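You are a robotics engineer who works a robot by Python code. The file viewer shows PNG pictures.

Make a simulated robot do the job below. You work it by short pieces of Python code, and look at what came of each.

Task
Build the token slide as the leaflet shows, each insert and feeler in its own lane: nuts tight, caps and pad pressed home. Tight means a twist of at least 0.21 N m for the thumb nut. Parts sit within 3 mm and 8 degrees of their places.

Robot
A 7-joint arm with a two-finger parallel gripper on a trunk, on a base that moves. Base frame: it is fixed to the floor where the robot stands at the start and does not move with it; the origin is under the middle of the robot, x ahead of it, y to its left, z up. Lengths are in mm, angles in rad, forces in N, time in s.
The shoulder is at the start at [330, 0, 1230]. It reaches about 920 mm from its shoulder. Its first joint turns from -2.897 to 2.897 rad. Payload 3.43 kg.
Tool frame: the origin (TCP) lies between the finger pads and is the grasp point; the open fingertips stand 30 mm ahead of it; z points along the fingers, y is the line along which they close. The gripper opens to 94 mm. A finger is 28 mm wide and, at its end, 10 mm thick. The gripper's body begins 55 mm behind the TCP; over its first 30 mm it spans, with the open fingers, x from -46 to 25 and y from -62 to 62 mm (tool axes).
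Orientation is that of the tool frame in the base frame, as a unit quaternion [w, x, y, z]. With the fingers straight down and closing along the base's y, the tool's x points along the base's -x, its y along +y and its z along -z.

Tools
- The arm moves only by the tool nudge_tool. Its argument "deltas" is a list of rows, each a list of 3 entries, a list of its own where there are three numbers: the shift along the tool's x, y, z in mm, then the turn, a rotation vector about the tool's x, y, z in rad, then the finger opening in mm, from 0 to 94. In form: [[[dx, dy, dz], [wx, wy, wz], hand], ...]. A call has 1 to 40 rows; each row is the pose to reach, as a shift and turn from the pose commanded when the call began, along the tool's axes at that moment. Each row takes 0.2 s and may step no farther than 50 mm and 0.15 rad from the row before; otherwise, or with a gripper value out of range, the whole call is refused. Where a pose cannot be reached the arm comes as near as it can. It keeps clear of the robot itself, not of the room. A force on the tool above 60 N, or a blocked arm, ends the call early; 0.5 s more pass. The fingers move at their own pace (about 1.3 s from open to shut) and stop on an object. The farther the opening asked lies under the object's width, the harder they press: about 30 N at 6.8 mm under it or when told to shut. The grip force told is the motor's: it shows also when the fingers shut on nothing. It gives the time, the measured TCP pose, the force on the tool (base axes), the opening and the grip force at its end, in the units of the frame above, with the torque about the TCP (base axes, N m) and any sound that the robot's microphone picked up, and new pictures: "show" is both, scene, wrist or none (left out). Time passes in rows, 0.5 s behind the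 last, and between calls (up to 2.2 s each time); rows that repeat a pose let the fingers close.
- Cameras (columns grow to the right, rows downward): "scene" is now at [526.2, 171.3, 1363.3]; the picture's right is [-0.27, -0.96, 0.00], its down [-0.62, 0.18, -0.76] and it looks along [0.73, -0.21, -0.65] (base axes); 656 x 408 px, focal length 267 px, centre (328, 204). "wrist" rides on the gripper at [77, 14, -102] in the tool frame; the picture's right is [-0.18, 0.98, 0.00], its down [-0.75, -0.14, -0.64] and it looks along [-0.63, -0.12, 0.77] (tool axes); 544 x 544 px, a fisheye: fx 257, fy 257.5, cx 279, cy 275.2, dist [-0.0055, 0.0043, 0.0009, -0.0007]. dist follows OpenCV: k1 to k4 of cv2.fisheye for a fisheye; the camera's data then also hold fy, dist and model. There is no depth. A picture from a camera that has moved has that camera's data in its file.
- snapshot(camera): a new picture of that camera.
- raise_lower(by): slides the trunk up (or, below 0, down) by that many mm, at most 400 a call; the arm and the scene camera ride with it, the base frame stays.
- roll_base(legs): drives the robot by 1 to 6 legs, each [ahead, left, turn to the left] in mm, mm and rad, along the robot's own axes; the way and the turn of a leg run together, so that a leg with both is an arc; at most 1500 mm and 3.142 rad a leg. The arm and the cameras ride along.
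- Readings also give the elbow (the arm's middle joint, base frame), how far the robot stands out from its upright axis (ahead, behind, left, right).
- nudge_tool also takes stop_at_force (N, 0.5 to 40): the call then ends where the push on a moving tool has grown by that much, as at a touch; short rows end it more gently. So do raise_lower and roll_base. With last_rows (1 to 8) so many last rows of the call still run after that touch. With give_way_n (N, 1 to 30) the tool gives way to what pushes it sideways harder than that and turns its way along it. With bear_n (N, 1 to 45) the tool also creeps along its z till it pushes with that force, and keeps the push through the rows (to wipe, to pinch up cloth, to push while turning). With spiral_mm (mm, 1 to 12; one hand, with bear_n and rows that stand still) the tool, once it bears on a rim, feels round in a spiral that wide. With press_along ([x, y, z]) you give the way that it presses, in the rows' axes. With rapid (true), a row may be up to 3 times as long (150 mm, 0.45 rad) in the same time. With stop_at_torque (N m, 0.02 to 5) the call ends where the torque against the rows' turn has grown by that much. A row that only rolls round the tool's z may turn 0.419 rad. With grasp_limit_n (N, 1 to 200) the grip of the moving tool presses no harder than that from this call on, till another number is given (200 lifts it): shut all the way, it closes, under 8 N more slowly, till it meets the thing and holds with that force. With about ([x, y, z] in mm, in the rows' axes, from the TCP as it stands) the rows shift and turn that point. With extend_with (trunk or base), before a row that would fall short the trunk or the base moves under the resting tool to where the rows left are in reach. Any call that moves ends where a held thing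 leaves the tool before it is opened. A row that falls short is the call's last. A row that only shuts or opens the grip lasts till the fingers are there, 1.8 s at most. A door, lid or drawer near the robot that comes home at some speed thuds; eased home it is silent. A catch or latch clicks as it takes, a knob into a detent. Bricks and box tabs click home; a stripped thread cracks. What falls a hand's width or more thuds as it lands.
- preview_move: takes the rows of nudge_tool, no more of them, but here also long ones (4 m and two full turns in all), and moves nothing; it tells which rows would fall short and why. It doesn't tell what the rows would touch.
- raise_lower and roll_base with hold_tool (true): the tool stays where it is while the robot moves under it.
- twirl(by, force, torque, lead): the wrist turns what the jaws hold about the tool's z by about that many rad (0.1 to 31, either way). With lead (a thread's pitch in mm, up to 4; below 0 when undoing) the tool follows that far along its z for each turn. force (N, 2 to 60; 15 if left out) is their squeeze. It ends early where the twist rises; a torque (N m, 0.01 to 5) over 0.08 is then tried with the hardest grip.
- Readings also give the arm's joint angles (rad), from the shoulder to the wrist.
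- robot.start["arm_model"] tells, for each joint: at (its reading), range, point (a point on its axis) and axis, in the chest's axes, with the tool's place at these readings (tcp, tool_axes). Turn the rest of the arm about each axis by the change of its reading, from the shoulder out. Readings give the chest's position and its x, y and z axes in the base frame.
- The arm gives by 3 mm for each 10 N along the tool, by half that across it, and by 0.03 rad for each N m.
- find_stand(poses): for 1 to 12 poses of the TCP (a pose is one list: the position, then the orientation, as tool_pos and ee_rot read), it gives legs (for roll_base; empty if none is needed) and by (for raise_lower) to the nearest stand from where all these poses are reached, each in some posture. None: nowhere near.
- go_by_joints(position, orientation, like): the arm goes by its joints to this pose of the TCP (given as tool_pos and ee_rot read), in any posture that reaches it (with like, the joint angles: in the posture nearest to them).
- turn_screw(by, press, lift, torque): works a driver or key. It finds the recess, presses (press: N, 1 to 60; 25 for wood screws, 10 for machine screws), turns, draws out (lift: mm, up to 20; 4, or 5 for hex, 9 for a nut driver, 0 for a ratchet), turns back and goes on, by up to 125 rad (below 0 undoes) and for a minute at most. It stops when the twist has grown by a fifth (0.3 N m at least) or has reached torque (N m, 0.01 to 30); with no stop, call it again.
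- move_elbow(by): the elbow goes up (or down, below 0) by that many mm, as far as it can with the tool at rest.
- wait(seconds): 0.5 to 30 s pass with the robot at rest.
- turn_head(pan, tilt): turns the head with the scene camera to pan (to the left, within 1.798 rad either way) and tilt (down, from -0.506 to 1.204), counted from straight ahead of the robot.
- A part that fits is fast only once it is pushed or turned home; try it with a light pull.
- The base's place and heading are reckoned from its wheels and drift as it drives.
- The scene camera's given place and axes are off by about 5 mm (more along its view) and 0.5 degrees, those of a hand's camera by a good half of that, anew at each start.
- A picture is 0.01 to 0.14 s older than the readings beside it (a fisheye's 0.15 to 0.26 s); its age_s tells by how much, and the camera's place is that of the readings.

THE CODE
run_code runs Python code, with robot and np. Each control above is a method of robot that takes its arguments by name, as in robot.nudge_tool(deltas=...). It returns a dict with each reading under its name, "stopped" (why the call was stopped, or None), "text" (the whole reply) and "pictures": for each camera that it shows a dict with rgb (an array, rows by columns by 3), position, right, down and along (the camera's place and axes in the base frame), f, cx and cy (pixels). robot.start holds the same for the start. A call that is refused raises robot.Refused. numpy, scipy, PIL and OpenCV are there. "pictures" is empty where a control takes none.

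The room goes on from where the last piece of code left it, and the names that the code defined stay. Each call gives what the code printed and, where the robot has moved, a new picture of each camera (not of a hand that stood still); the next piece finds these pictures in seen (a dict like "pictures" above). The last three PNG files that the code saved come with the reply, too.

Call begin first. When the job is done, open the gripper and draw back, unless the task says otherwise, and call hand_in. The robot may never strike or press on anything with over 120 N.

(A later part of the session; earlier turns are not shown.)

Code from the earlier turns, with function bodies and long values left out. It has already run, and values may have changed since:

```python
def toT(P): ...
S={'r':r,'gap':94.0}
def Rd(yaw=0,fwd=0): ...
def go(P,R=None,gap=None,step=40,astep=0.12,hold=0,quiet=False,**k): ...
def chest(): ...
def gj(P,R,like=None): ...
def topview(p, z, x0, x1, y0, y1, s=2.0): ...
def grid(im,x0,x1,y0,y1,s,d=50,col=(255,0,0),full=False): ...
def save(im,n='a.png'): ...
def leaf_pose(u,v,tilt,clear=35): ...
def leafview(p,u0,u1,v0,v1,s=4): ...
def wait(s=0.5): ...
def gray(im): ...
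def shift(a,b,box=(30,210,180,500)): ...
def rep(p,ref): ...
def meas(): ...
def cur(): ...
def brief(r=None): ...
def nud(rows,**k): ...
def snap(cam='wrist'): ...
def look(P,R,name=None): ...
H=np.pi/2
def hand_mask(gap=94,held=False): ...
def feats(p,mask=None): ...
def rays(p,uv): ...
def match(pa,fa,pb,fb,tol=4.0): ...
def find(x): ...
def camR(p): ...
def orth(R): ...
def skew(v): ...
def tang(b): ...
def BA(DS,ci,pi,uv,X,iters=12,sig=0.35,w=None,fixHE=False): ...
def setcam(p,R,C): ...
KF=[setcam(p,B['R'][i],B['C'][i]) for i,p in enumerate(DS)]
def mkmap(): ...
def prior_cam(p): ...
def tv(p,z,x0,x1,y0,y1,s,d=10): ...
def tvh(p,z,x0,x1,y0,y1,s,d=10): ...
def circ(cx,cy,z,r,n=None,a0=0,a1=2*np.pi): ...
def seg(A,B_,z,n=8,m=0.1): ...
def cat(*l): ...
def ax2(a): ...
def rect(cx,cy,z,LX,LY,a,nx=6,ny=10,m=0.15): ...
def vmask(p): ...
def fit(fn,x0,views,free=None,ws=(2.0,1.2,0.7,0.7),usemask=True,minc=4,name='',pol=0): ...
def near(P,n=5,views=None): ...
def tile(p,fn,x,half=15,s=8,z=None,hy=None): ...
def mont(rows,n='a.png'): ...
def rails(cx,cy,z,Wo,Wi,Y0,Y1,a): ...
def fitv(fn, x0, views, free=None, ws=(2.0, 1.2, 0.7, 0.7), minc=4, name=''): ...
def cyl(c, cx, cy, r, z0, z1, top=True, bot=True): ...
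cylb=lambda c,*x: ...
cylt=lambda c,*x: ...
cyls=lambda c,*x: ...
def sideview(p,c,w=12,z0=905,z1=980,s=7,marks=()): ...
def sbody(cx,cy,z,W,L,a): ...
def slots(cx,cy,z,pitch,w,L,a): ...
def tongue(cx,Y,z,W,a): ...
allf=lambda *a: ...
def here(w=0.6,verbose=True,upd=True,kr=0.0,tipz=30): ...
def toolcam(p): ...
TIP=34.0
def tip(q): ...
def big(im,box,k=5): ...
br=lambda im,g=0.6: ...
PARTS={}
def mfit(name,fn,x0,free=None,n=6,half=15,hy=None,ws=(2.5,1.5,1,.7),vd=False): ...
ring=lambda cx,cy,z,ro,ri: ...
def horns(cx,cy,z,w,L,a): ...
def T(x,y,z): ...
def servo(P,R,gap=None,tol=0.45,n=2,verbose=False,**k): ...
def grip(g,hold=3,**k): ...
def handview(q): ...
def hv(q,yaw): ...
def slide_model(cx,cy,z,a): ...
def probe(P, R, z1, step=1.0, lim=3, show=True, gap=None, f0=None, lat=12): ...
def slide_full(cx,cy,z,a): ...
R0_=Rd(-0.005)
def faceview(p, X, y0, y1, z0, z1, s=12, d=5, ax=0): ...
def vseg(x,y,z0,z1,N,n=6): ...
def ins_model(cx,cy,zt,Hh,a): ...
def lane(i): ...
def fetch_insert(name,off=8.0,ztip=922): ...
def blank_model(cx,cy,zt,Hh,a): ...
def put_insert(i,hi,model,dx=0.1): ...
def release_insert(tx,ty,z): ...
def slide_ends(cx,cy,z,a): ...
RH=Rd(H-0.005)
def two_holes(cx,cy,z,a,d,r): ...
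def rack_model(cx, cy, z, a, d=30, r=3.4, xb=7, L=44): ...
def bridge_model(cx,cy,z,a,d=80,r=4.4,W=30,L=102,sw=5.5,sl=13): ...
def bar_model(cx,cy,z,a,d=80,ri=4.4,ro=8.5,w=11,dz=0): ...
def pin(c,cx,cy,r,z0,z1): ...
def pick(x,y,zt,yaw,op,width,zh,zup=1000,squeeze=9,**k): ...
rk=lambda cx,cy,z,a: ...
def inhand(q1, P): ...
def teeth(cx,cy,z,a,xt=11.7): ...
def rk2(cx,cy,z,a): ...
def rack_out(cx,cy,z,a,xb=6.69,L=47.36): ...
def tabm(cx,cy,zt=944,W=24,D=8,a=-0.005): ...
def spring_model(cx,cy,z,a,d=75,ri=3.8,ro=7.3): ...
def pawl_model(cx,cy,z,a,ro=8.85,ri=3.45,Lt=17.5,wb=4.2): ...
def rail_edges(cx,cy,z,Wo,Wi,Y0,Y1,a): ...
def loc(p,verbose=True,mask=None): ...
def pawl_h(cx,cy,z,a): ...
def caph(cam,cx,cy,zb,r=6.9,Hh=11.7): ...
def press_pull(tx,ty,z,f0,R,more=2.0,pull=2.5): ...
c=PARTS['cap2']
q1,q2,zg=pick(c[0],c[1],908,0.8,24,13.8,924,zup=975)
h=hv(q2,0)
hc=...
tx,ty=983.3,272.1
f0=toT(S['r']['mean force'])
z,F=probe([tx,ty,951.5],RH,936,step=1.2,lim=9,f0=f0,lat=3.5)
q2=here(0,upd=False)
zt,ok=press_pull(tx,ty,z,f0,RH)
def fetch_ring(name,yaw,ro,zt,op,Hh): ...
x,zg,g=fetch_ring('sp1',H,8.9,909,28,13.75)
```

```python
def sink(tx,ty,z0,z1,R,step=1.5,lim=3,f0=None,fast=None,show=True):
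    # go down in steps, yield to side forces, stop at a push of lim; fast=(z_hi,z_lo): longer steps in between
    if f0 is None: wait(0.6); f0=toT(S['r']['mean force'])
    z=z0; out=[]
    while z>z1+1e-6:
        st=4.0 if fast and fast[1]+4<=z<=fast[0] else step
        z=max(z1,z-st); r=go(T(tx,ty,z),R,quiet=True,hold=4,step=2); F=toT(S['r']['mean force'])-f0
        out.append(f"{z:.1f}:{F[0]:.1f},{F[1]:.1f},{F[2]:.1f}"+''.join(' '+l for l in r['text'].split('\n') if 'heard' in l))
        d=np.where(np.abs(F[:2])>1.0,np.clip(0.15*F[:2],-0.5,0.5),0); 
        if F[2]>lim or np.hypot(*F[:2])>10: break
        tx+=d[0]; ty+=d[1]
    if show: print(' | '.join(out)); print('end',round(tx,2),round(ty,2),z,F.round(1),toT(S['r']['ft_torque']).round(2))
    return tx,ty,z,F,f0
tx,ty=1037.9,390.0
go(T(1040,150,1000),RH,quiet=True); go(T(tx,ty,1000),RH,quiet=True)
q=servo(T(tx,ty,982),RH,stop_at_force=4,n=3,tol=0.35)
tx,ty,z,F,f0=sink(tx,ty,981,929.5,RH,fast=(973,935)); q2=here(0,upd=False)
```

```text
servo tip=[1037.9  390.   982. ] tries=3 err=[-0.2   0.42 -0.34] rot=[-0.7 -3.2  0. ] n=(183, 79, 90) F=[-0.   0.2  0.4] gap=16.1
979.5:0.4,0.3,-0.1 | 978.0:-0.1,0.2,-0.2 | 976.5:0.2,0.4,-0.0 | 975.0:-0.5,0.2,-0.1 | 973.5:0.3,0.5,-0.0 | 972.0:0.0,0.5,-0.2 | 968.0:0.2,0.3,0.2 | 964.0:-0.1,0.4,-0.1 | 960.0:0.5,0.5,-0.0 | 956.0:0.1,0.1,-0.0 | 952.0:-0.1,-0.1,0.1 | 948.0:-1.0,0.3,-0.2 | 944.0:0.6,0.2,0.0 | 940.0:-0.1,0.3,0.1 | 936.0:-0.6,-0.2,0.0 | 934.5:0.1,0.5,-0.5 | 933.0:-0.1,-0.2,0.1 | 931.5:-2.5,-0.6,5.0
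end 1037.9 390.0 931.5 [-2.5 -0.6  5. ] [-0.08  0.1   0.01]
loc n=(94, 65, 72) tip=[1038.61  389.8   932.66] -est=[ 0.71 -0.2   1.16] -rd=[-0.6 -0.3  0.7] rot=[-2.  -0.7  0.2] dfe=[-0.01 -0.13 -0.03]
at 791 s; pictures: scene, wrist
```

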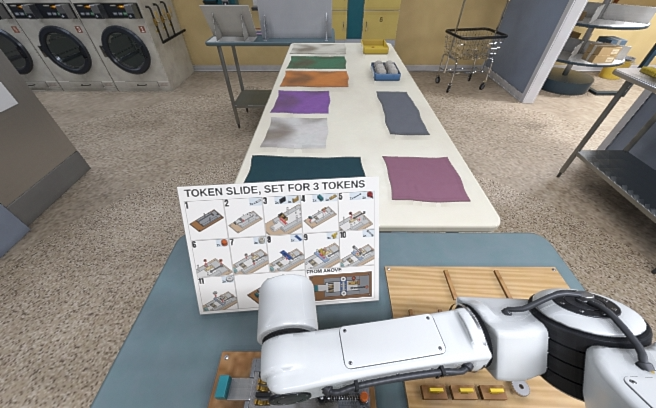

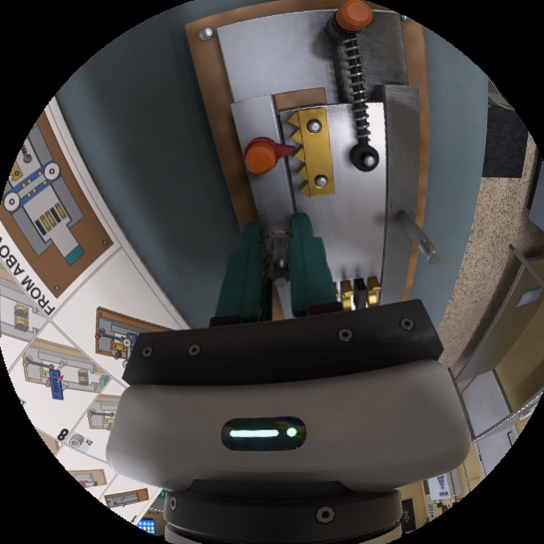

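```python
go(T(tx,ty,932.5),RH,quiet=True); grip(25,3); go(T(tx,ty,1000),RH,step=15,quiet=True,stop_at_force=6)
x,zg,g=fetch_ring('sp2',0.9,8.9,909,28,13.75)
tx,ty=958.05+x[1]*0.5,390.05-(x[0]+g[0])/2
go(T(1040,150,1000),RH,quiet=True); go(T(tx,ty,1000),RH,quiet=True)
q=servo(T(tx,ty,982),RH,stop_at_force=4,n=3,tol=0.35)
tx,ty,z,F,f0=sink(tx,ty,981,929.5,RH,fast=(973,935)); q2=here(0,upd=False)
```

```text
t=792.6 est=[1037.9  390.   966.5] rd=[1037.7  390.   967.2] yaw=1.564 F=[ 0.2 -0.1  0. ] T=[-0.01  0.03 -0.01] gap=25.4 g=0.2 | mean force: [0.35, -0.1, 0.95]
servo tip=[1177.4 -199.7  926.8] tries=1 err=[0.19 0.03 0.63] rot=[ 0.4  5.3 -1.3] n=(19, 18, 18) F=[ 0.  -0.   0.2] gap=28.6
servo tip=[1177.4 -199.7  909. ] tries=0 err=[-0.1  -0.18  0.07] rot=[ 1.1  5.6 -1.5] n=(19, 16, 17) F=[-0.3  0.2  0.1] gap=28.6
t=805.0 est=[1177.4 -199.7  943. ] rd=[1177.5 -200.2  943.1] yaw=0.899 F=[-0.3 -0.5 -0.6] T=[ 0.01 -0.01 -0.05] gap=19.2 g=0.0 | mean force: [-0.31, 0.1, -0.01]
t=806.6 est=[1177.4 -199.7  943. ] rd=[1178.3 -199.6  943.3] yaw=0.899 F=[-0.4 -0.2 -0.2] T=[-0.    0.02  0.02] gap=16.5 g=23.5 | mean force: [0.03, 0.05, -0.27]
loc n=(17, 21, 21) tip=[1176.85 -198.85  984.82] -est=[-0.53  0.86 -0.18] -rd=[-0.4 -0.1 -0.2] rot=[-1.   2.2 -0.8] dfe=[ 0.02 -0.02 -0.05]
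grip z 909.07 gap 16.5 F [ 0.3 -0.1  0. ]
from grasp [-0.3   -0.279  9.701]
in hand [ 0.211 -0.159  9.705] n 33 med 0.15
servo tip=[958.  390.1 982. ] tries=3 err=[ 0.02  0.61 -0.11] rot=[ 1.5 -3.2 -1.7] n=(168, 71, 83) F=[0.2 0.1 0. ] gap=16.5
979.5:-0.2,0.2,0.1 | 978.0:0.0,-0.1,-0.2 | 976.5:0.1,-0.1,-0.6 | 975.0:-0.0,0.3,-0.1 | 973.5:0.3,-0.2,-0.2 | 972.0:0.1,-0.2,-0.3 | 968.0:-0.0,-0.1,-0.2 | 964.0:-0.2,-1.2,-0.1 | 960.0:0.2,0.1,-0.3 | 956.0:-0.1,0.0,-0.1 | 952.0:0.2,-0.2,-0.1 | 948.0:-0.5,-0.2,-0.2 | 944.0:-0.4,-0.0,-0.3 | 940.0:-0.5,-1.9,-0.0 | 936.0:0.6,-0.3,0.4 | 934.5:0.0,-0.6,-0.1 | 933.0:-0.3,-0.0,-0.3 | 931.5:-1.5,-0.3,4.0
end 957.97 389.63 931.5 [-1.5 -0.3  4. ] [0.01 0.02 0.02]
loc n=(109, 65, 75) tip=[958.14 390.2  932.23] -est=[0.17 0.57 0.73] -rd=[-0.5  0.1  0.9] rot=[ 2.7 -1.2 -0.8] dfe=[-0.12 -0.31  0.12]
at 841 s; pictures: scene, wrist, a.png
```

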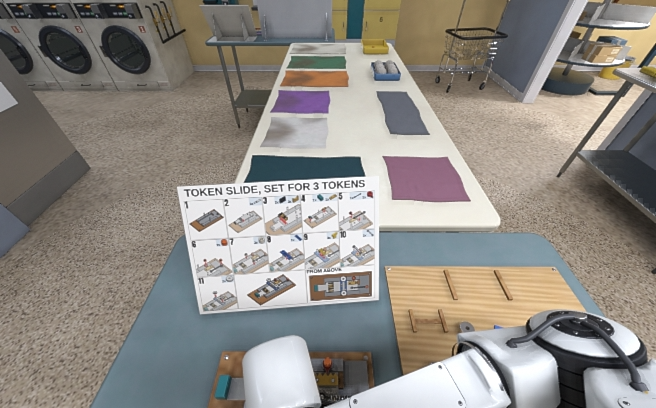

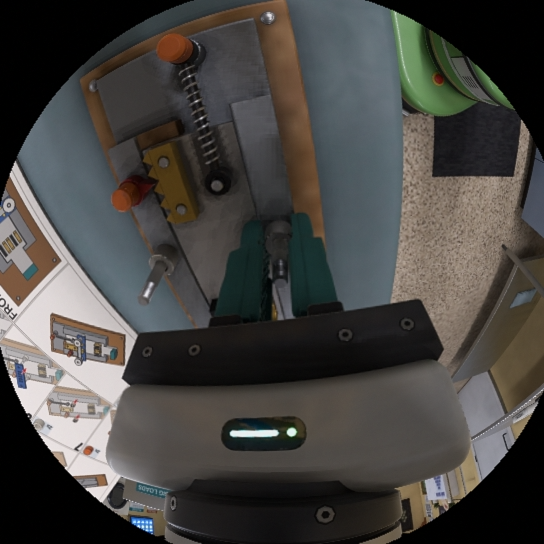

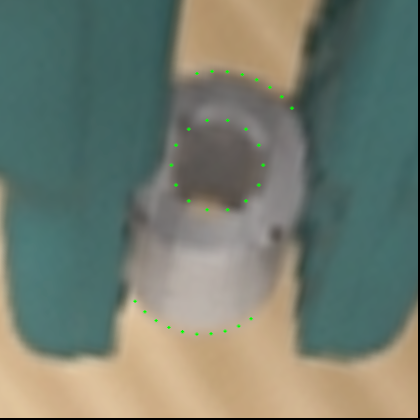

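```python
go(T(tx,ty,932.3),RH,quiet=True); grip(25,3); go(T(tx,ty,1000),RH,step=15,quiet=True,stop_at_force=6)
c=PARTS['bridge']
go(T(1040,120,995),Rd(c[3]),42,quiet=True)
q1,q2,zg=pick(c[0],c[1],906.1,c[3],42,31.8,920,zup=985)
g=inhand(q1,c[:3]); print('from grasp',g)
def bridge_h(cx,cy,z,a):
    ex,ey=ax2(a); cc=np.array([cx,cy]); K=lambda i,j: cc+ex*i+ey*j; W=31.76; L=101.5
    return cat(circ(*K(-40,0),z,4.68,14),*[rect(*K(10.5*i,0),z,5.77,13.14,a,2,3,.25) for i in range(-2,2)],seg(K(-L/2,-W/2),K(-L/2,W/2),z-6,8),seg(K(-48,W/2),K(-22,W/2),z,6),seg(K(-48,-W/2),K(-22,-W/2),z,6),seg(K(L/2,-12),K(L/2,4),z,6))
h=hv(q2,0); hb=fit(bridge_h,[g[0],0,911-zg,0],[h],usemask=False,name='bridge in hand',ws=(1.5,1,.7,.7))
mont([[br(tile(h,bridge_h,hb,60,6,hy=32),.8)]])
```

```text
t=843.2 est=[958.  389.6 966.3] rd=[958.  391.5 966.2] yaw=1.562 F=[-0.2 -0.9 -0.5] T=[-0.02  0.02 -0.01] gap=24.6 g=0.0 | mean force: [0.16, -0.12, 0.64]
loc: few matches 3
servo tip=[1089.3  -75.7  920. ] tries=1 err=[-0.36 -0.06  0.32] rot=[1.6 3.7 5. ] n=(3, 23, 23) F=[-0.2  0.2  0. ] gap=41.4
loc: few matches 2
servo tip=[1089.3  -75.7  906.1] tries=0 err=[-0.04 -0.31 -0.4 ] rot=[1.2 4.6 2.7] n=(0, 23, 23) F=[ 0.3  0.2 -0.1] gap=41.4
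t=855.1 est=[1089.3  -75.7  940.1] rd=[1089.4  -75.7  940. ] yaw=1.222 F=[-0.2 -0.5  0.2] T=[ 0.01 -0.03 -0.01] gap=33.8 g=0.1 | mean force: [0.4, 0.12, -0.06]
t=856.7 est=[1089.3  -75.7  940.1] rd=[1089.9  -75.8  940.1] yaw=1.222 F=[ 0.4 -0.3  0.4] T=[ 0.03 -0.03  0.02] gap=30.8 g=24.8 | mean force: [0.04, 0.16, 0.11]
loc: few matches 1
loc n=(14, 39, 39) tip=[1089.93  -75.93  983.65] -est=[ 0.68 -0.28 -1.35] -rd=[-0.4  0.3  0.6] rot=[-2.5  7.3 -2.5] dfe=[0.03 0.04 0.02]
grip z 905.82 gap 30.8 F [ 0.  -0.1 -0.2]
from grasp [0.791 0.264 5.058]
bridge in hand [ 0.49   0.119  4.568 -0.002] n 84 med 0.1
at 860 s; pictures: scene, wrist, a.png
```

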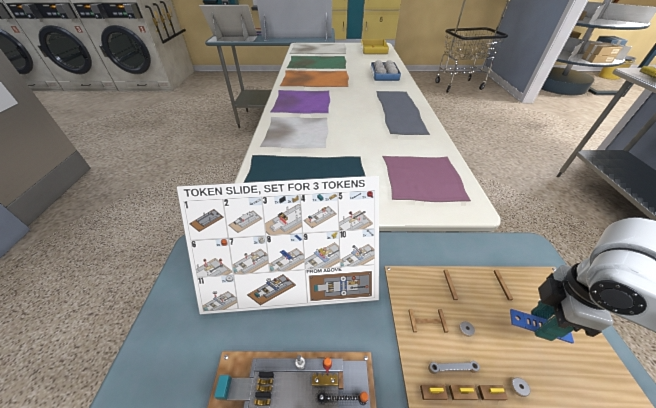

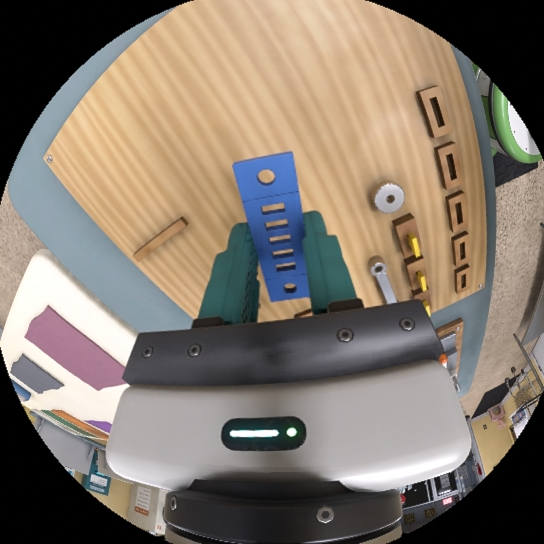

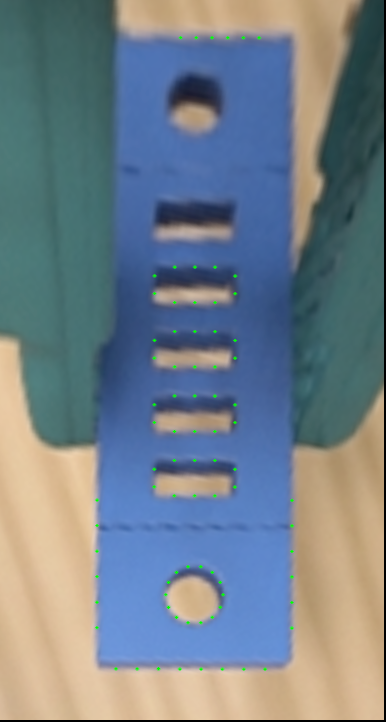

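```python
tx,ty=997.6,389.8; R=Rd(-0.001)
go(T(1020,150,1000),Rd(0.3),quiet=True); go(T(tx,ty,1000),R,quiet=True)
q=servo(T(tx,ty,979.5),R,stop_at_force=4,n=3,tol=0.35)
fit(bridge_h,hb,[hv(q,0)],usemask=False,name='bridge in hand',ws=(1,.7))
tx,ty,z,F,f0=sink(tx,ty,978.5,941,R,fast=(970,947),lim=2.5); q2=here(0,upd=False)
```

```text
servo tip=[997.6 389.8 979.5] tries=3 err=[ 0.19  0.28 -0.03] rot=[ 0.2 -1.2 -0.7] n=(30, 91, 107) F=[ 0.5  0.3 -0.1] gap=30.8
bridge in hand [ 0.424 -0.011  4.929 -0.004] n 82 med 0.09
977.0:0.2,-0.2,-0.2 | 975.5:-0.8,0.1,-0.4 | 974.0:0.2,0.0,-0.3 | 972.5:0.1,-0.0,0.0 | 971.0:-0.4,0.1,-0.1 | 969.5:0.3,0.1,-0.3 | 965.5:0.2,-0.0,-0.1 | 961.5:-0.4,-0.0,-0.6 | 957.5:-0.1,-0.0,-0.0 | 953.5:0.2,0.1,0.0 | 949.5:-0.0,-0.3,0.2 | 948.0:-0.0,-0.1,-0.2 | 946.5:0.3,0.1,-0.5 | 945.0:0.2,-0.1,-0.1 | 943.5:-0.8,0.0,1.5 | 942.0:-2.3,-0.2,5.0
end 997.6 389.8 942.0 [-2.3 -0.2  5. ] [0.02 0.17 0.02]
loc n=(28, 81, 109) tip=[997.93 389.39 944.02] -est=[ 0.33 -0.41  2.02] -rd=[-0.3 -0.5 -0.2] rot=[ 1.5  3.  -0.4] dfe=[-0.13  0.   -0.03]
at 889 s; pictures: scene, wrist
```

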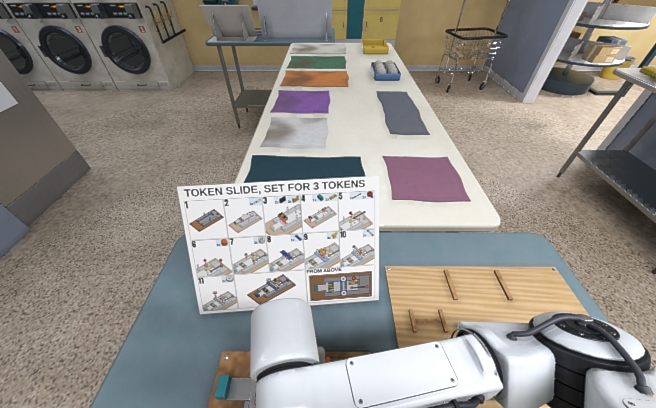

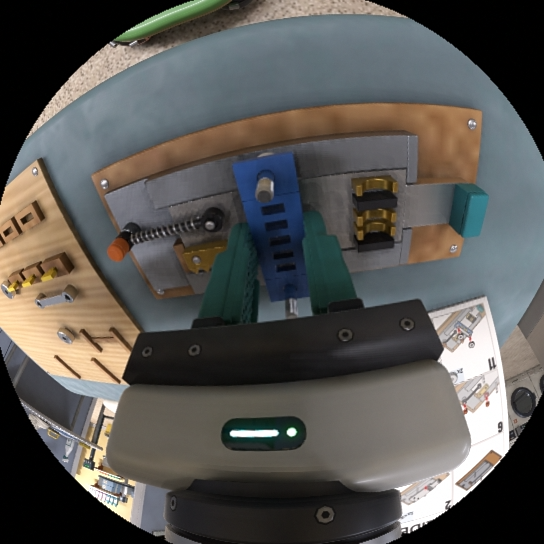

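```python
go(T(tx,ty,943.8),R,quiet=True); grip(38,3); go(T(tx,ty,1000),R,step=15,quiet=True,stop_at_force=6)
V=[here(verbose=False)]
for P,a in [(T(1070,380,1000),0),(T(1010,450,1000),H),(T(1000,400,1000),H)]:
    go(P,Rd(a),quiet=True); V.append(here(verbose=False))
def bridge_p(cx,cy,z,a):
    ex,ey=ax2(a); cc=np.array([cx,cy]); return cat(rect(cx,cy,z,101.5,31.76,a,14,6),*[rect(*(cc+ex*10.5*i),z,5.77,13.14,a,2,3,.25) for i in range(-2,3)])
BP=fit(bridge_p,[998,389.9,948,0],V,name='bridge placed')
go(T(1000,200,990),Rd(0),34,quiet=True); go(T(975,137,955),Rd(0),quiet=True); q=here()
mont([[br(tile(V[1],bridge_p,BP,56,5,hy=25),.8),br(faceview(q,994.2,115,160,900,945,12),.8),br(faceview(KF[4],994.2,115,160,900,945,12),.8)]])
```

```text
t=890.7 est=[997.6 389.8 977.8] rd=[998.4 389.6 978. ] yaw=-0.001 F=[-0.   0.7  0.2] T=[-0.04 -0.01  0.03] gap=37.9 g=0.0 | mean force: [-0.35, -0.03, 0.48]
bridge placed [998.429 389.272 948.707  -0.002] n 304 med 0.1
loc n=(4, 88, 94) tip=[975.53 138.31 955.73] -est=[0.53 1.31 0.73] -rd=[ 0.1 -0.7 -0.1] rot=[ 1.2  2.9 -2. ] dfe=[ 0.42 -0.04 -0.56]
at 905 s; pictures: scene, wrist, a.png
```

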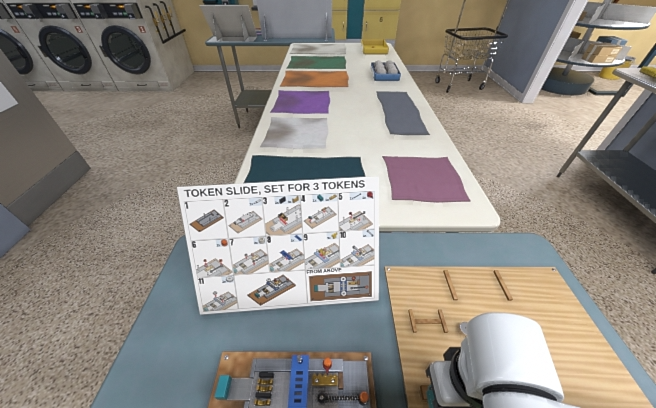

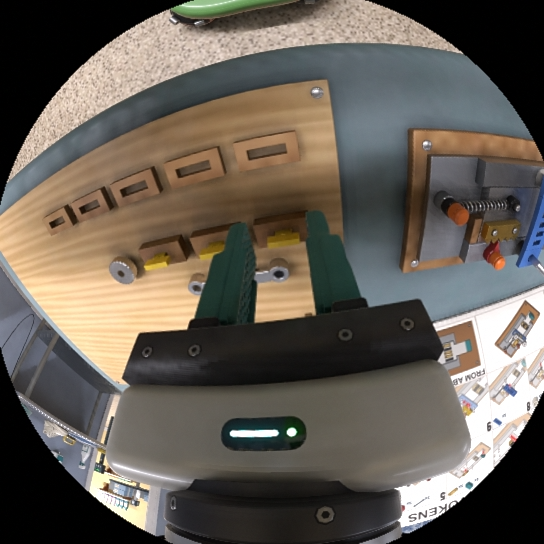

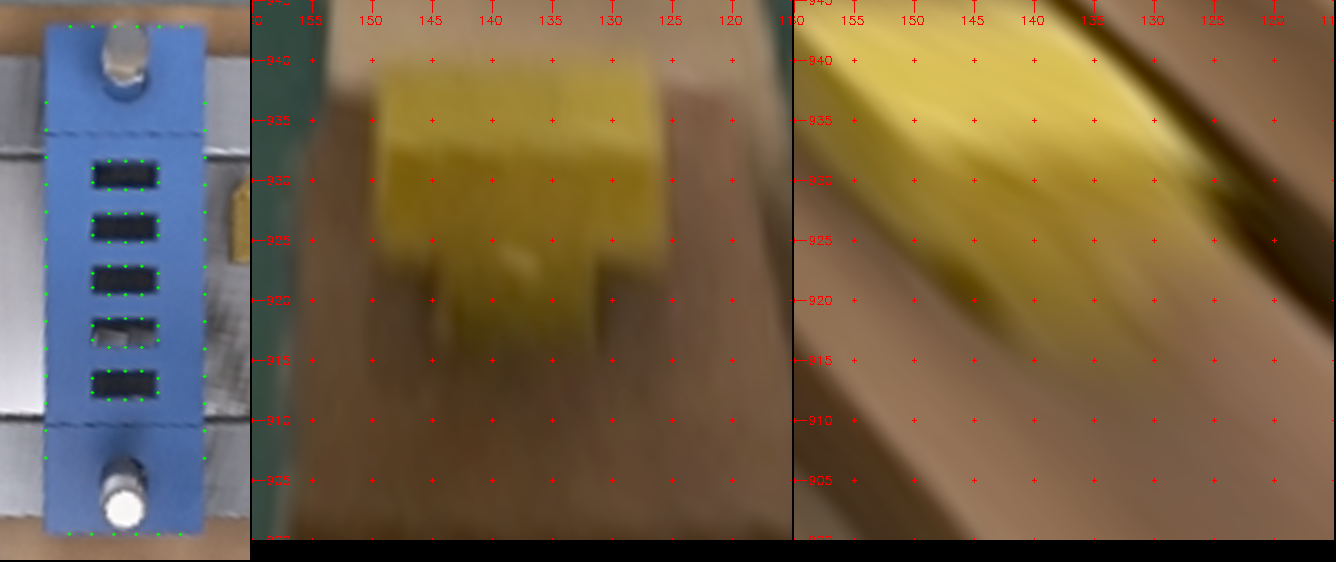

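```python
def feel_model(cx,cy,zt,a,Hh=27.3,sw=12,hh=8.3,th=4.9):
    ex,ey=ax2(a); c=np.array([cx,cy]); K=lambda i,j: c+ex*i+ey*j
    return cat(seg(K(-th/2,-sw/2),K(-th/2,sw/2),zt-Hh,8,.15),seg(K(th/2,-11),K(th/2,10),zt,12),*[vseg(*K(-th/2,sw/2*s),zt-Hh+2,zt-hh-3,[0,1,0]) for s in(-1,1)],
               *[seg(K(-th/2,s*7.5),K(-th/2,s*11),zt-hh,3) for s in(-1,1)])
def fetch_feeler(name):
    c=PARTS[name]
    go(T(c[0]+8,c[1],985),R0_,33,quiet=True)
    q1,q2,zg=pick(c[0]+8,c[1],925.3,-0.005,33,24,945,zup=985)
    g=inhand(q1,[c[0],c[1],932.3]); print('from grasp',g)
    go(T(1000,215,1000),R0_,quiet=True); q=here(verbose=False)
    h=hv(q,0); x=fit(feel_model,[g[0],0,932.3-zg,0,27.3,12,8.3,4.9],[h],free=[0,1,3,4,5,6],usemask=False,name='feeler in hand',ws=(1.5,1,.7,.7))
    mont([[br(tile(h,feel_model,x,16,12,hy=20),.8),br(faceview(h,x[0]-2.45,-20,20,-26,14,10),.8)]])
    return x
hf=fetch_feeler('feel0')
```

```text
servo tip=[1004.7  137.5  945. ] tries=1 err=[ 0.35 -0.93  0.07] rot=[-0.6 -0.7  0.8] n=(46, 82, 88) F=[-0.1 -0.3 -0.3] gap=32.7
servo tip=[1004.7  137.5  925.3] tries=0 err=[-0.2  -0.3  -0.21] rot=[-0.4 -1.5  0.1] n=(42, 73, 82) F=[-0.1  0.1 -0.2] gap=32.7
t=912.0 est=[1004.7  137.5  959.3] rd=[1004.2  137.5  957.8] yaw=-0.007 F=[-0.3 -0.3  0.5] T=[ 0.02  0.02 -0.01] gap=26.2 g=0.0 | mean force: [-0.02, 0.0, -0.16]
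t=913.5 est=[1004.7  137.5  959.3] rd=[1004.7  137.7  958.2] yaw=-0.005 F=[-0.8  0.3 -0.3] T=[-0.01  0.03 -0.01] gap=22.9 g=23.8 | mean force: [-0.31, 0.06, 0.1]
loc n=(29, 97, 102) tip=[1004.42  137.03  983.62] -est=[-0.31 -0.49 -1.38] -rd=[-0.2  0.2 -0.1] rot=[1.8 2.5 0.3] dfe=[-0.06 -0.02 -0.11]
grip z 925.11 gap 22.9 F [ 0.2 -0.1  0.1]
from grasp [-7.941  0.133  7.153]
feeler in hand [-7.323  0.302  7.19  -0.001 25.361 13.226  8.788  4.9  ] n 44 med 0.07
at 918 s; pictures: scene, wrist, a.png
```

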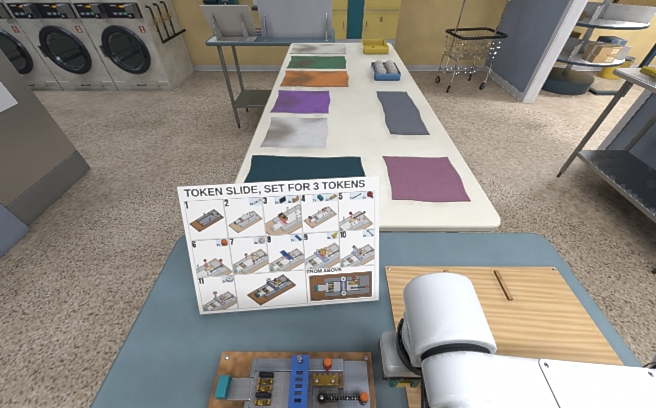

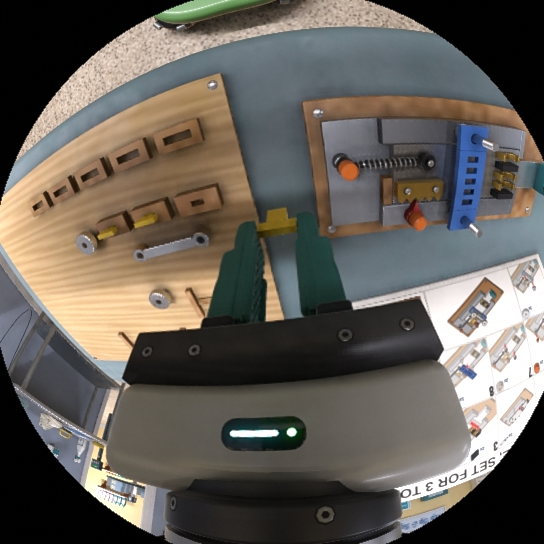

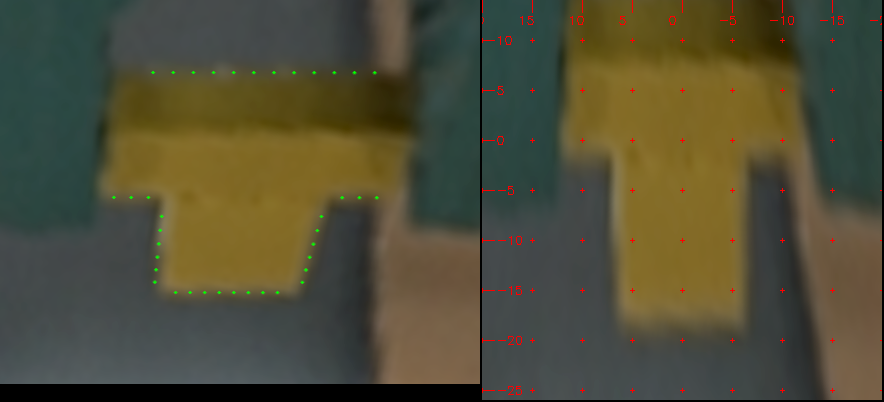

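```python
def blane(i):
    ex,ey=ax2(BP[3]); return BP[:2]+ex*10.5*(3-i)
def put_feeler(i,cx,cy):
    L=blane(i); tx,ty=L[0]-cx,L[1]-cy; R=Rd(-0.002)
    go(T(tx,260,1005),R,quiet=True); go(T(tx,ty,1005),R,quiet=True)
    q=servo(T(tx,ty,971),R,stop_at_force=4,n=3,tol=0.3)
    tx,ty,z,F,f0=sink(tx,ty,970.5,948,R,step=1.3,lim=2.2); q2=here(0,upd=False)
    mont([[br(tv(p,948.7,L[0]-14,L[0]+20,L[1]-20,L[1]+20,12,5),.7) for p in(q,q2)]])
    return tx,ty,z,F,f0,q2,R
tx,ty,z,F,f0,q2,R=put_feeler(5,-7.6,0.2)
```

```text
servo tip=[985.  389.1 971. ] tries=1 err=[0.08 0.03 0.73] rot=[ 1.4  1.5 -3.4] n=(21, 91, 100) F=[-0.   0.1 -0.4] gap=22.9
969.2:-0.1,-0.2,-0.2 | 967.9:-0.1,-0.1,0.3 | 966.6:-0.6,-0.2,0.1 | 965.3:-0.2,-0.3,0.5 | 964.0:-1.3,-0.2,0.0 | 962.7:-0.1,-0.4,0.1 | 961.4:-0.3,-0.3,0.5 | 960.1:-0.6,-0.3,0.2 | 958.8:-1.1,-0.5,0.7 | 957.5:-0.1,-0.3,0.1 | 956.2:-0.3,-0.1,-0.1 | 954.9:-0.3,-0.3,0.2 | 953.6:-1.0,-0.1,0.4 | 952.3:0.0,-0.4,0.0 | 951.0:-0.1,-0.2,2.3
end 984.67 389.11 951.0000000000007 [-0.1 -0.2  2.3] [-0.02 -0.01 -0.03]
loc n=(22, 81, 101) tip=[984.57 389.4  950.88] -est=[-0.1   0.29 -0.12] -rd=[-1.   0.2 -0.2] rot=[ 2.7  2.8 -3.1] dfe=[-0.09 -0.08  0.02]
at 940 s; pictures: scene, wrist, a.png
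```

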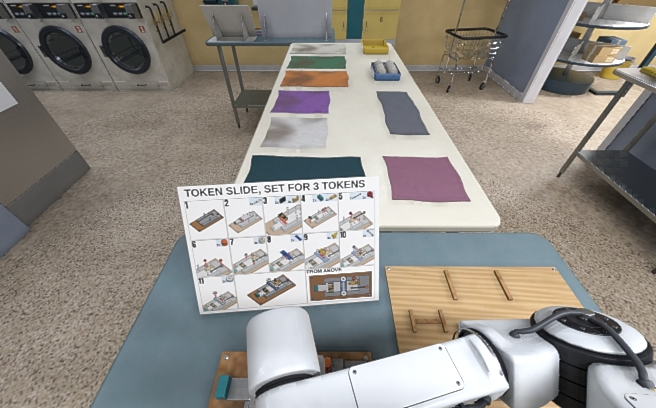

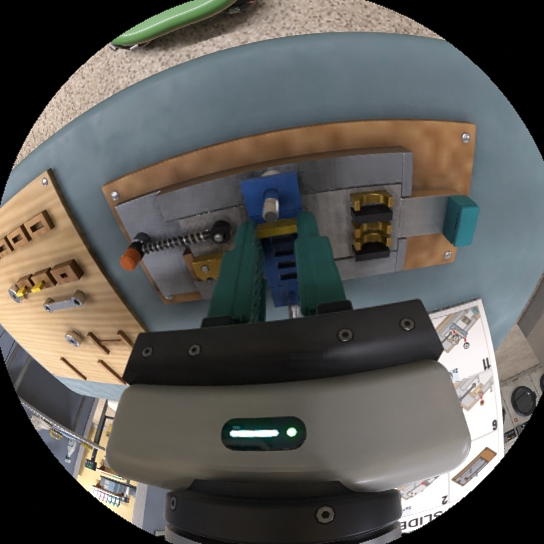

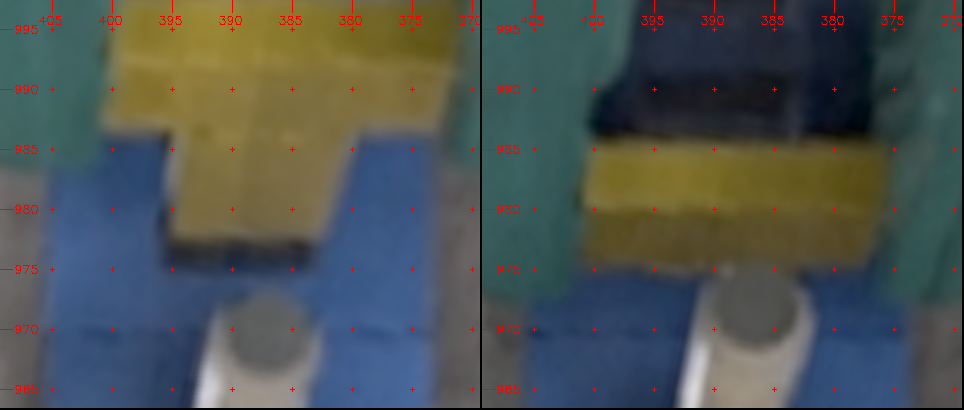

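```python
def rel_feeler():
    go(T(tx,ty,z+0.5),R,quiet=True); grip(31,3); go(T(tx,ty,1005),R,step=15,quiet=True,stop_at_force=6); go(T(tx,230,1000),R,quiet=True)
rel_feeler()
hf=fetch_feeler('feel1')
tx,ty,z,F,f0,q2,R=put_feeler(3,hf[0],0.15)
```

```text
t=941.8 est=[984.7 389.1 985.5] rd=[986.2 389.  984.6] yaw=-0.007 F=[-0.1 -0.3 -0.4] T=[-0.03 -0.04  0.01] gap=30.9 g=0.0 | mean force: [-0.03, 0.11, 0.45]
servo tip=[1004.6   82.6  945. ] tries=1 err=[ 0.59  0.2  -0.  ] rot=[-1.4 -3.   0. ] n=(63, 78, 82) F=[ 0.1 -0.3  0.2] gap=32.9
servo tip=[1004.6   82.6  925.3] tries=0 err=[ 0.38 -0.33 -0.59] rot=[-0.7 -2.3 -0.1] n=(83, 69, 75) F=[ 0.   0.  -0.1] gap=32.9
t=952.0 est=[1004.6   82.6  959.3] rd=[1005.3   83.3  960.2] yaw=-0.005 F=[ 0.5 -1.4  0.2] T=[-0.01 -0.02  0.03] gap=26.1 g=0.0 | mean force: [0.08, -0.16, -0.1]
t=953.4 est=[1004.6   82.6  959.3] rd=[1005.    83.4  960.1] yaw=-0.005 F=[0.7 0.8 0.8] T=[-0.03  0.01 -0.02] gap=22.9 g=23.9 | mean force: [0.37, -0.14, 1.27]
loc n=(28, 86, 87) tip=[1004.88   81.46  983.4 ] -est=[ 0.33 -1.12 -1.6 ] -rd=[-0.3 -0.7 -0.1] rot=[ 0.4 -0.8 -1.1] dfe=[ 0.02 -0.1  -0.12]
grip z 924.96 gap 22.9 F [-0.1 -0.1 -0. ]
from grasp [-8.677 -0.137  7.107]
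feeler in hand [-9.196  0.21   7.344  0.005 25.23  13.142  9.089  4.9  ] n 44 med 0.03
servo tip=[1007.6  389.1  971. ] tries=1 err=[-0.09 -0.3  -0.08] rot=[1.5 1.  3.7] n=(31, 89, 110) F=[ 0.1 -0.1 -0.2] gap=22.9
969.2:0.1,-0.4,0.3 | 967.9:-0.1,0.0,0.4 | 966.6:0.2,0.1,0.1 | 965.3:-1.4,0.2,0.2 | 964.0:0.4,0.1,0.1 | 962.7:0.3,0.7,0.4 | 961.4:0.3,-0.1,0.3 | 960.1:0.2,-0.1,0.4 | 958.8:0.1,0.0,0.2 | 957.5:0.1,-0.1,0.0 | 956.2:0.4,-0.0,0.4 | 954.9:0.1,0.3,0.5 | 953.6:0.2,-0.1,0.3 | 952.3:0.2,-0.1,0.2 | 951.0:-0.1,-0.1,0.2 | 949.7:0.9,-0.2,4.0
end 1007.42 389.12 949.7000000000007 [ 0.9 -0.2  4. ] [ 0.02  0.06 -0.01]
loc n=(33, 84, 110) tip=[1007.4   388.88  950.96] -est=[-0.02 -0.24  1.26] -rd=[ 0.3 -0.3 -0.9] rot=[ 1.3 -0.8  2.9] dfe=[-0.09  0.01  0.01]
at 982 s; pictures: scene, wrist, a.png
```

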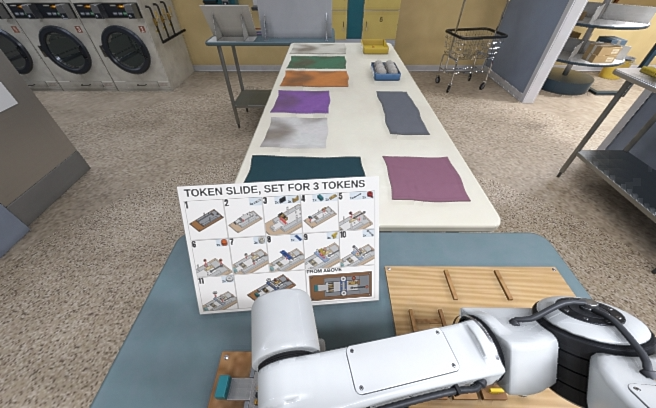

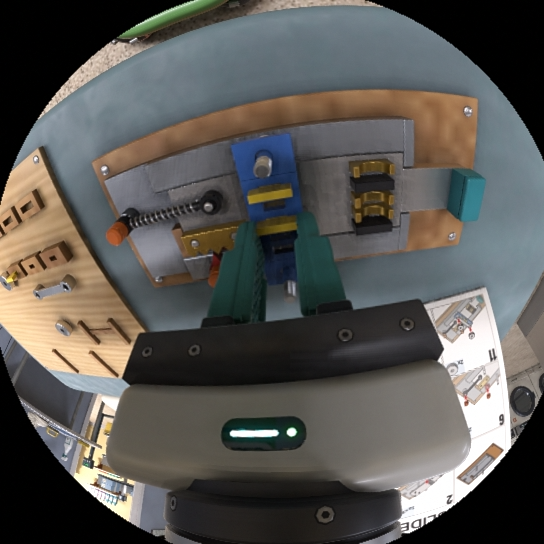

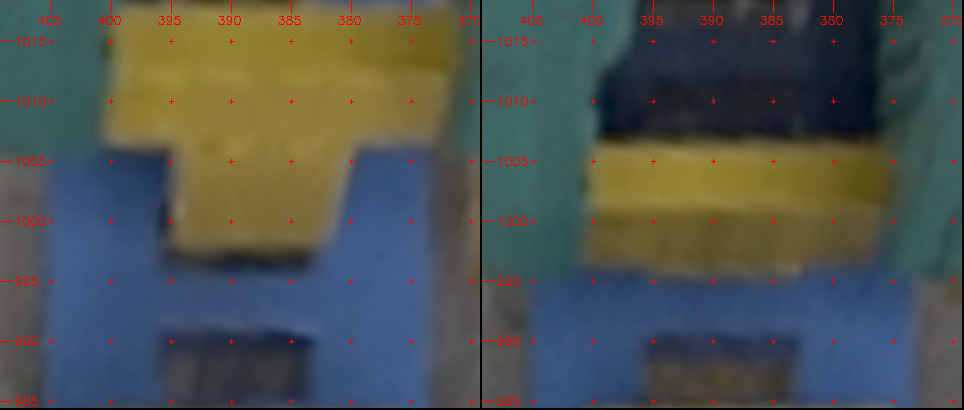

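```python
z+=0.7; rel_feeler()
hf=fetch_feeler('feel2')
tx,ty,z,F,f0,q2,R=put_feeler(2,hf[0]+0.1,0.15)
```

```text
t=983.5 est=[1007.4  389.1  984.9] rd=[1007.7  388.   984.2] yaw=0.001 F=[-0.6  0.2 -0.2] T=[ 0.   -0.01  0.  ] gap=31.2 g=0.1 | mean force: [0.17, 0.1, -0.16]
servo tip=[1004.2   27.6  945. ] tries=0 err=[0.22 0.38 0.22] rot=[0.3 4.3 1.4] n=(60, 66, 67) F=[ 0.  -0.2  0.2] gap=32.9
servo tip=[1004.2   27.6  925.3] tries=1 err=[-0.32  0.14  0.27] rot=[-0.3  4.2  0.8] n=(66, 55, 57) F=[ 0.1  0.1 -0.4] gap=32.9
t=994.4 est=[1004.2   27.6  959.3] rd=[1004.8   29.1  961.1] yaw=-0.003 F=[ 0.5 -0.2  0.2] T=[0.02 0.02 0.01] gap=25.8 g=0.0 | mean force: [0.11, -0.02, -0.02]
t=996.0 est=[1004.2   27.6  959.3] rd=[1004.4   29.1  960.6] yaw=-0.005 F=[-0.2 -0.6  0.2] T=[-0.02  0.04 -0.02] gap=23.2 g=24.0 | mean force: [-0.02, -0.35, 0.49]
loc n=(21, 67, 71) tip=[1003.75   26.72  985.61] -est=[-0.42 -0.87  0.61] -rd=[ 0.4  0.1 -0.1] rot=[ 2.3 -2.   0.4] dfe=[0.11 0.16 0.05]
grip z 925.52 gap 23.2 F [ 0.1 -0.3 -0.2]
from grasp [-7.689 -0.348  6.843]
feeler in hand [-7.486 -0.034  6.781  0.007 25.701 13.165  9.121  4.9  ] n 44 med 0.02
servo tip=[1016.3  389.1  971. ] tries=1 err=[-0.01 -0.3  -0.72] rot=[-0.8 -1.2 -2.6] n=(37, 90, 112) F=[ 0.4  0.  -0. ] gap=23.2
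969.2:0.5,-0.7,0.2 | 967.9:0.3,-0.9,0.2 | 966.6:-1.1,-1.1,0.4 | 965.3:0.4,-0.9,0.1 | 964.0:-0.4,-0.6,-0.1 | 962.7:-0.1,-0.9,-0.0 | 961.4:0.3,-1.0,0.0 | 960.1:0.2,-0.9,0.3 | 958.8:-1.1,-0.9,0.2 | 957.5:0.2,-1.0,0.0 | 956.2:-0.0,-0.8,-0.1 | 954.9:0.3,-0.8,0.1 | 953.6:-1.2,-0.9,-0.1 | 952.3:-0.1,-0.6,0.1 | 951.0:-0.3,-0.8,2.6
end 1015.81 388.93 951.0000000000007 [-0.3 -0.8  2.6] [0.05 0.02 0.02]
loc n=(35, 83, 108) tip=[1016.33  389.38  951.02] -est=[0.52 0.45 0.02] -rd=[-0.2 -0.6  0. ] rot=[ 0.5 -0.9 -2.4] dfe=[-0.06  0.06 -0.01]
at 1023 s; pictures: scene, wrist, a.png
```

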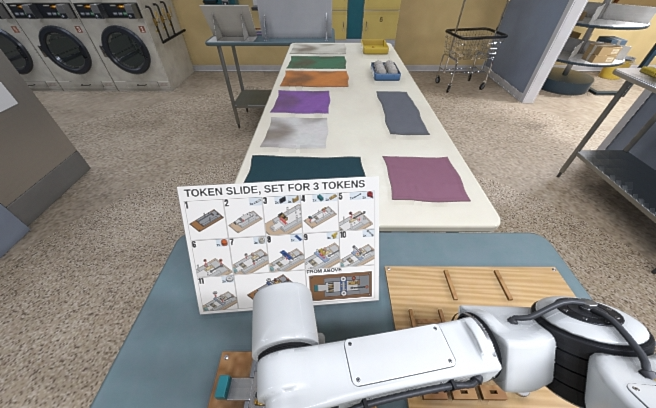

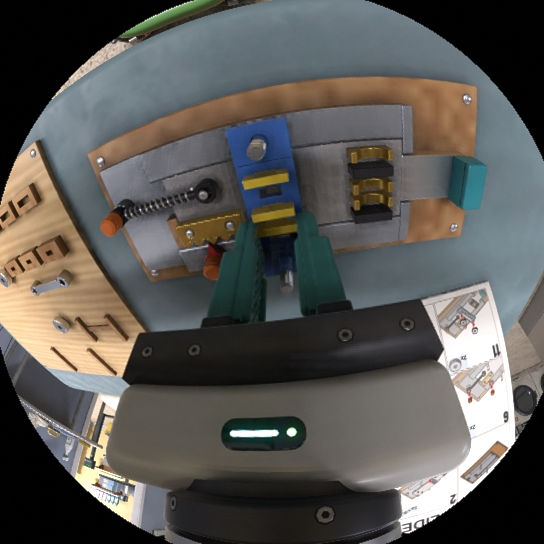

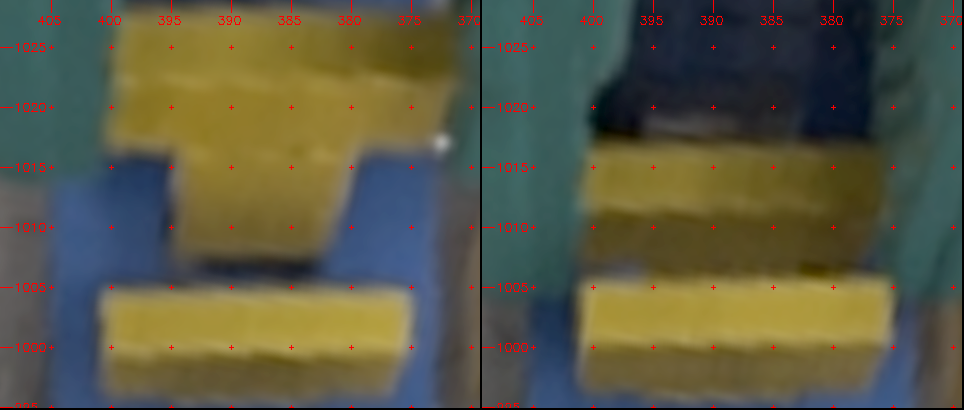

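```python
rel_feeler()
c=PARTS['bar']
go(T(1040,120,995),Rd(c[3]),22,quiet=True)
q1,q2,zg=pick(c[0],c[1],913.6,c[3],22,11.6,926,zup=985)
g=inhand(q1,c[:3]); print('from grasp',g)
def bar_h(cx,cy,z,a):
    ex,ey=ax2(a); cc=np.array([cx,cy]); K=lambda i,j: cc+ex*i+ey*j
    return cat(circ(*K(-40,0),z,4.7,14),circ(*K(-40,0),z-13.4,8.67,10,np.pi-1.0,np.pi+0.5),circ(*K(-40,0),z,8.67,5,0.9,1.9),circ(*K(-40,0),z,8.67,4,-1.4,-0.9),seg(K(-29,5.81),K(-22,5.81),z-.3,4),seg(K(-29,-5.81),K(-22,-5.81),z-.3,4))
h=hv(q2,0); hb=fit(bar_h,[g[0],0,918.4-zg,0],[h],free=[0,1],usemask=False,name='bar in hand',ws=(1.5,1,.7,.7))
mont([[br(tile(h,lambda *a: cat(bar_h(*a),circ(a[0]+40,a[1],a[2],8.67)),hb,58,7,hy=25,z=hb[2]),.8)]])
```

```text
t=1024.9 est=[1015.8  388.9  985.5] rd=[1016.2  389.9  985.3] yaw=-0.005 F=[ 0.3 -0.1 -0.3] T=[-0.01 -0.02 -0.02] gap=31.1 g=0.0 | mean force: [-0.14, 0.07, 0.28]
servo tip=[1037.7   86.5  926. ] tries=1 err=[ 0.57 -0.    0.08] rot=[ 1.2 -2.2  1.4] n=(6, 25, 25) F=[ 0.3 -0.4  0. ] gap=22.0
servo tip=[1037.7   86.5  913.6] tries=1 err=[ 0.78 -0.82  0.34] rot=[ 0.4 -3.1  0.3] n=(9, 24, 24) F=[-0.3  0.1  0.3] gap=22.0
t=1038.8 est=[1037.7   86.5  947.6] rd=[1038.9   86.2  949.1] yaw=1.593 F=[ 0.2 -0.5 -0.6] T=[ 0.01 -0.02  0.  ] gap=13.7 g=0.1 | mean force: [0.04, 0.22, -0.18]
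t=1040.4 est=[1037.7   86.5  947.6] rd=[1039.3   86.4  948.8] yaw=1.593 F=[-0.7  0.7  0.8] T=[-0.   -0.04 -0.04] gap=11.0 g=27.5 | mean force: [0.08, -0.06, 0.14]
loc n=(4, 17, 17) tip=[1038.31   86.9   985.15] -est=[0.61 0.4  0.15] -rd=[-0.2  0.2  0.6] rot=[-0.8 -1.6 -1.7] dfe=[ 0.03  0.01 -0.06]
grip z 913.83 gap 11.0 F [ 0.1 -0.1 -0.1]
from grasp [0.154 0.816 4.679]
bar in hand [0.52  0.113 4.574 0.   ] n 42 med 0.12
at 1043 s; pictures: scene, wrist, a.png
```

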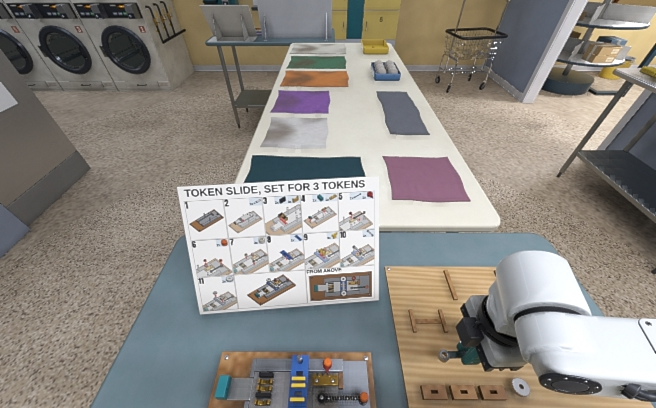

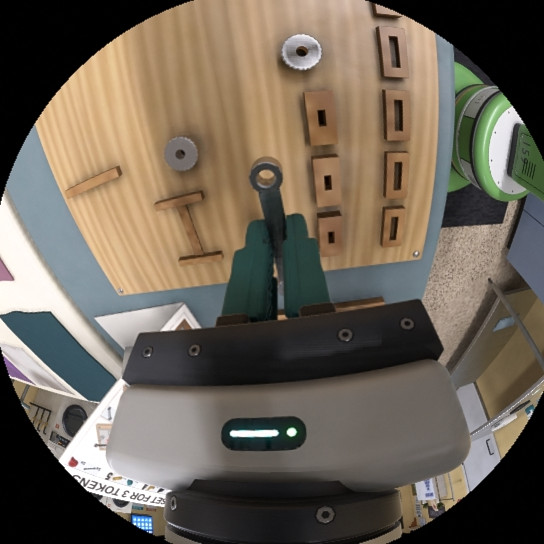

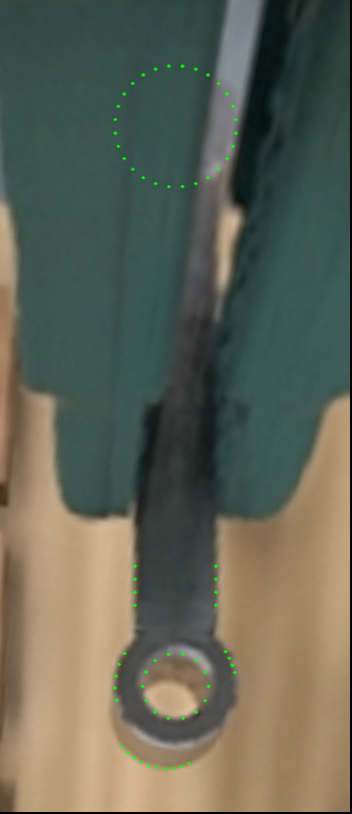

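```python
tx,ty=997.6,389.8; R=Rd(-0.003)
go(T(1020,170,1005),Rd(0.3),quiet=True); go(T(tx,ty,1005),R,quiet=True)
q=servo(T(tx,ty,987),R,stop_at_force=4,n=3,tol=0.35)
tx,ty,z,F,f0=sink(tx,ty,986,955.5,R,step=1.3,fast=(979,962),lim=2.5); q2=here(0,upd=False)
```

```text
servo tip=[997.6 389.8 987. ] tries=3 err=[-0.12  0.16 -0.41] rot=[-5.   0.4  1.1] n=(26, 91, 107) F=[-0.   0.  -0.7] gap=11.0
984.7:0.4,-0.1,-0.6 | 983.4:0.1,-0.1,-0.6 | 982.1:0.1,-0.1,-0.5 | 980.8:0.5,-0.2,-0.2 | 979.5:0.0,0.1,-0.4 | 978.2:0.4,-0.2,-0.5 | 974.2:0.4,-0.5,-0.2 | 970.2:0.3,-0.5,-0.1 | 966.2:0.2,-0.2,-0.5 | 962.2:0.2,-0.1,-0.2 | 960.9:0.1,-0.2,-0.2 | 959.6:-0.0,-0.0,-0.0 | 958.3:0.3,0.5,-0.5 | 957.0:0.0,0.0,-0.3 | 955.7:-0.4,-0.3,3.8
end 997.6 389.8 955.7000000000005 [-0.4 -0.3  3.8] [ 0.   -0.01  0.05]
loc n=(26, 81, 107) tip=[997.5  389.77 957.29] -est=[-0.1  -0.03  1.59] -rd=[0.5 0.3 0.3] rot=[-4.6 -0.8  1.5] dfe=[-0.11  0.03  0.01]
at 1070 s; pictures: scene, wrist
```

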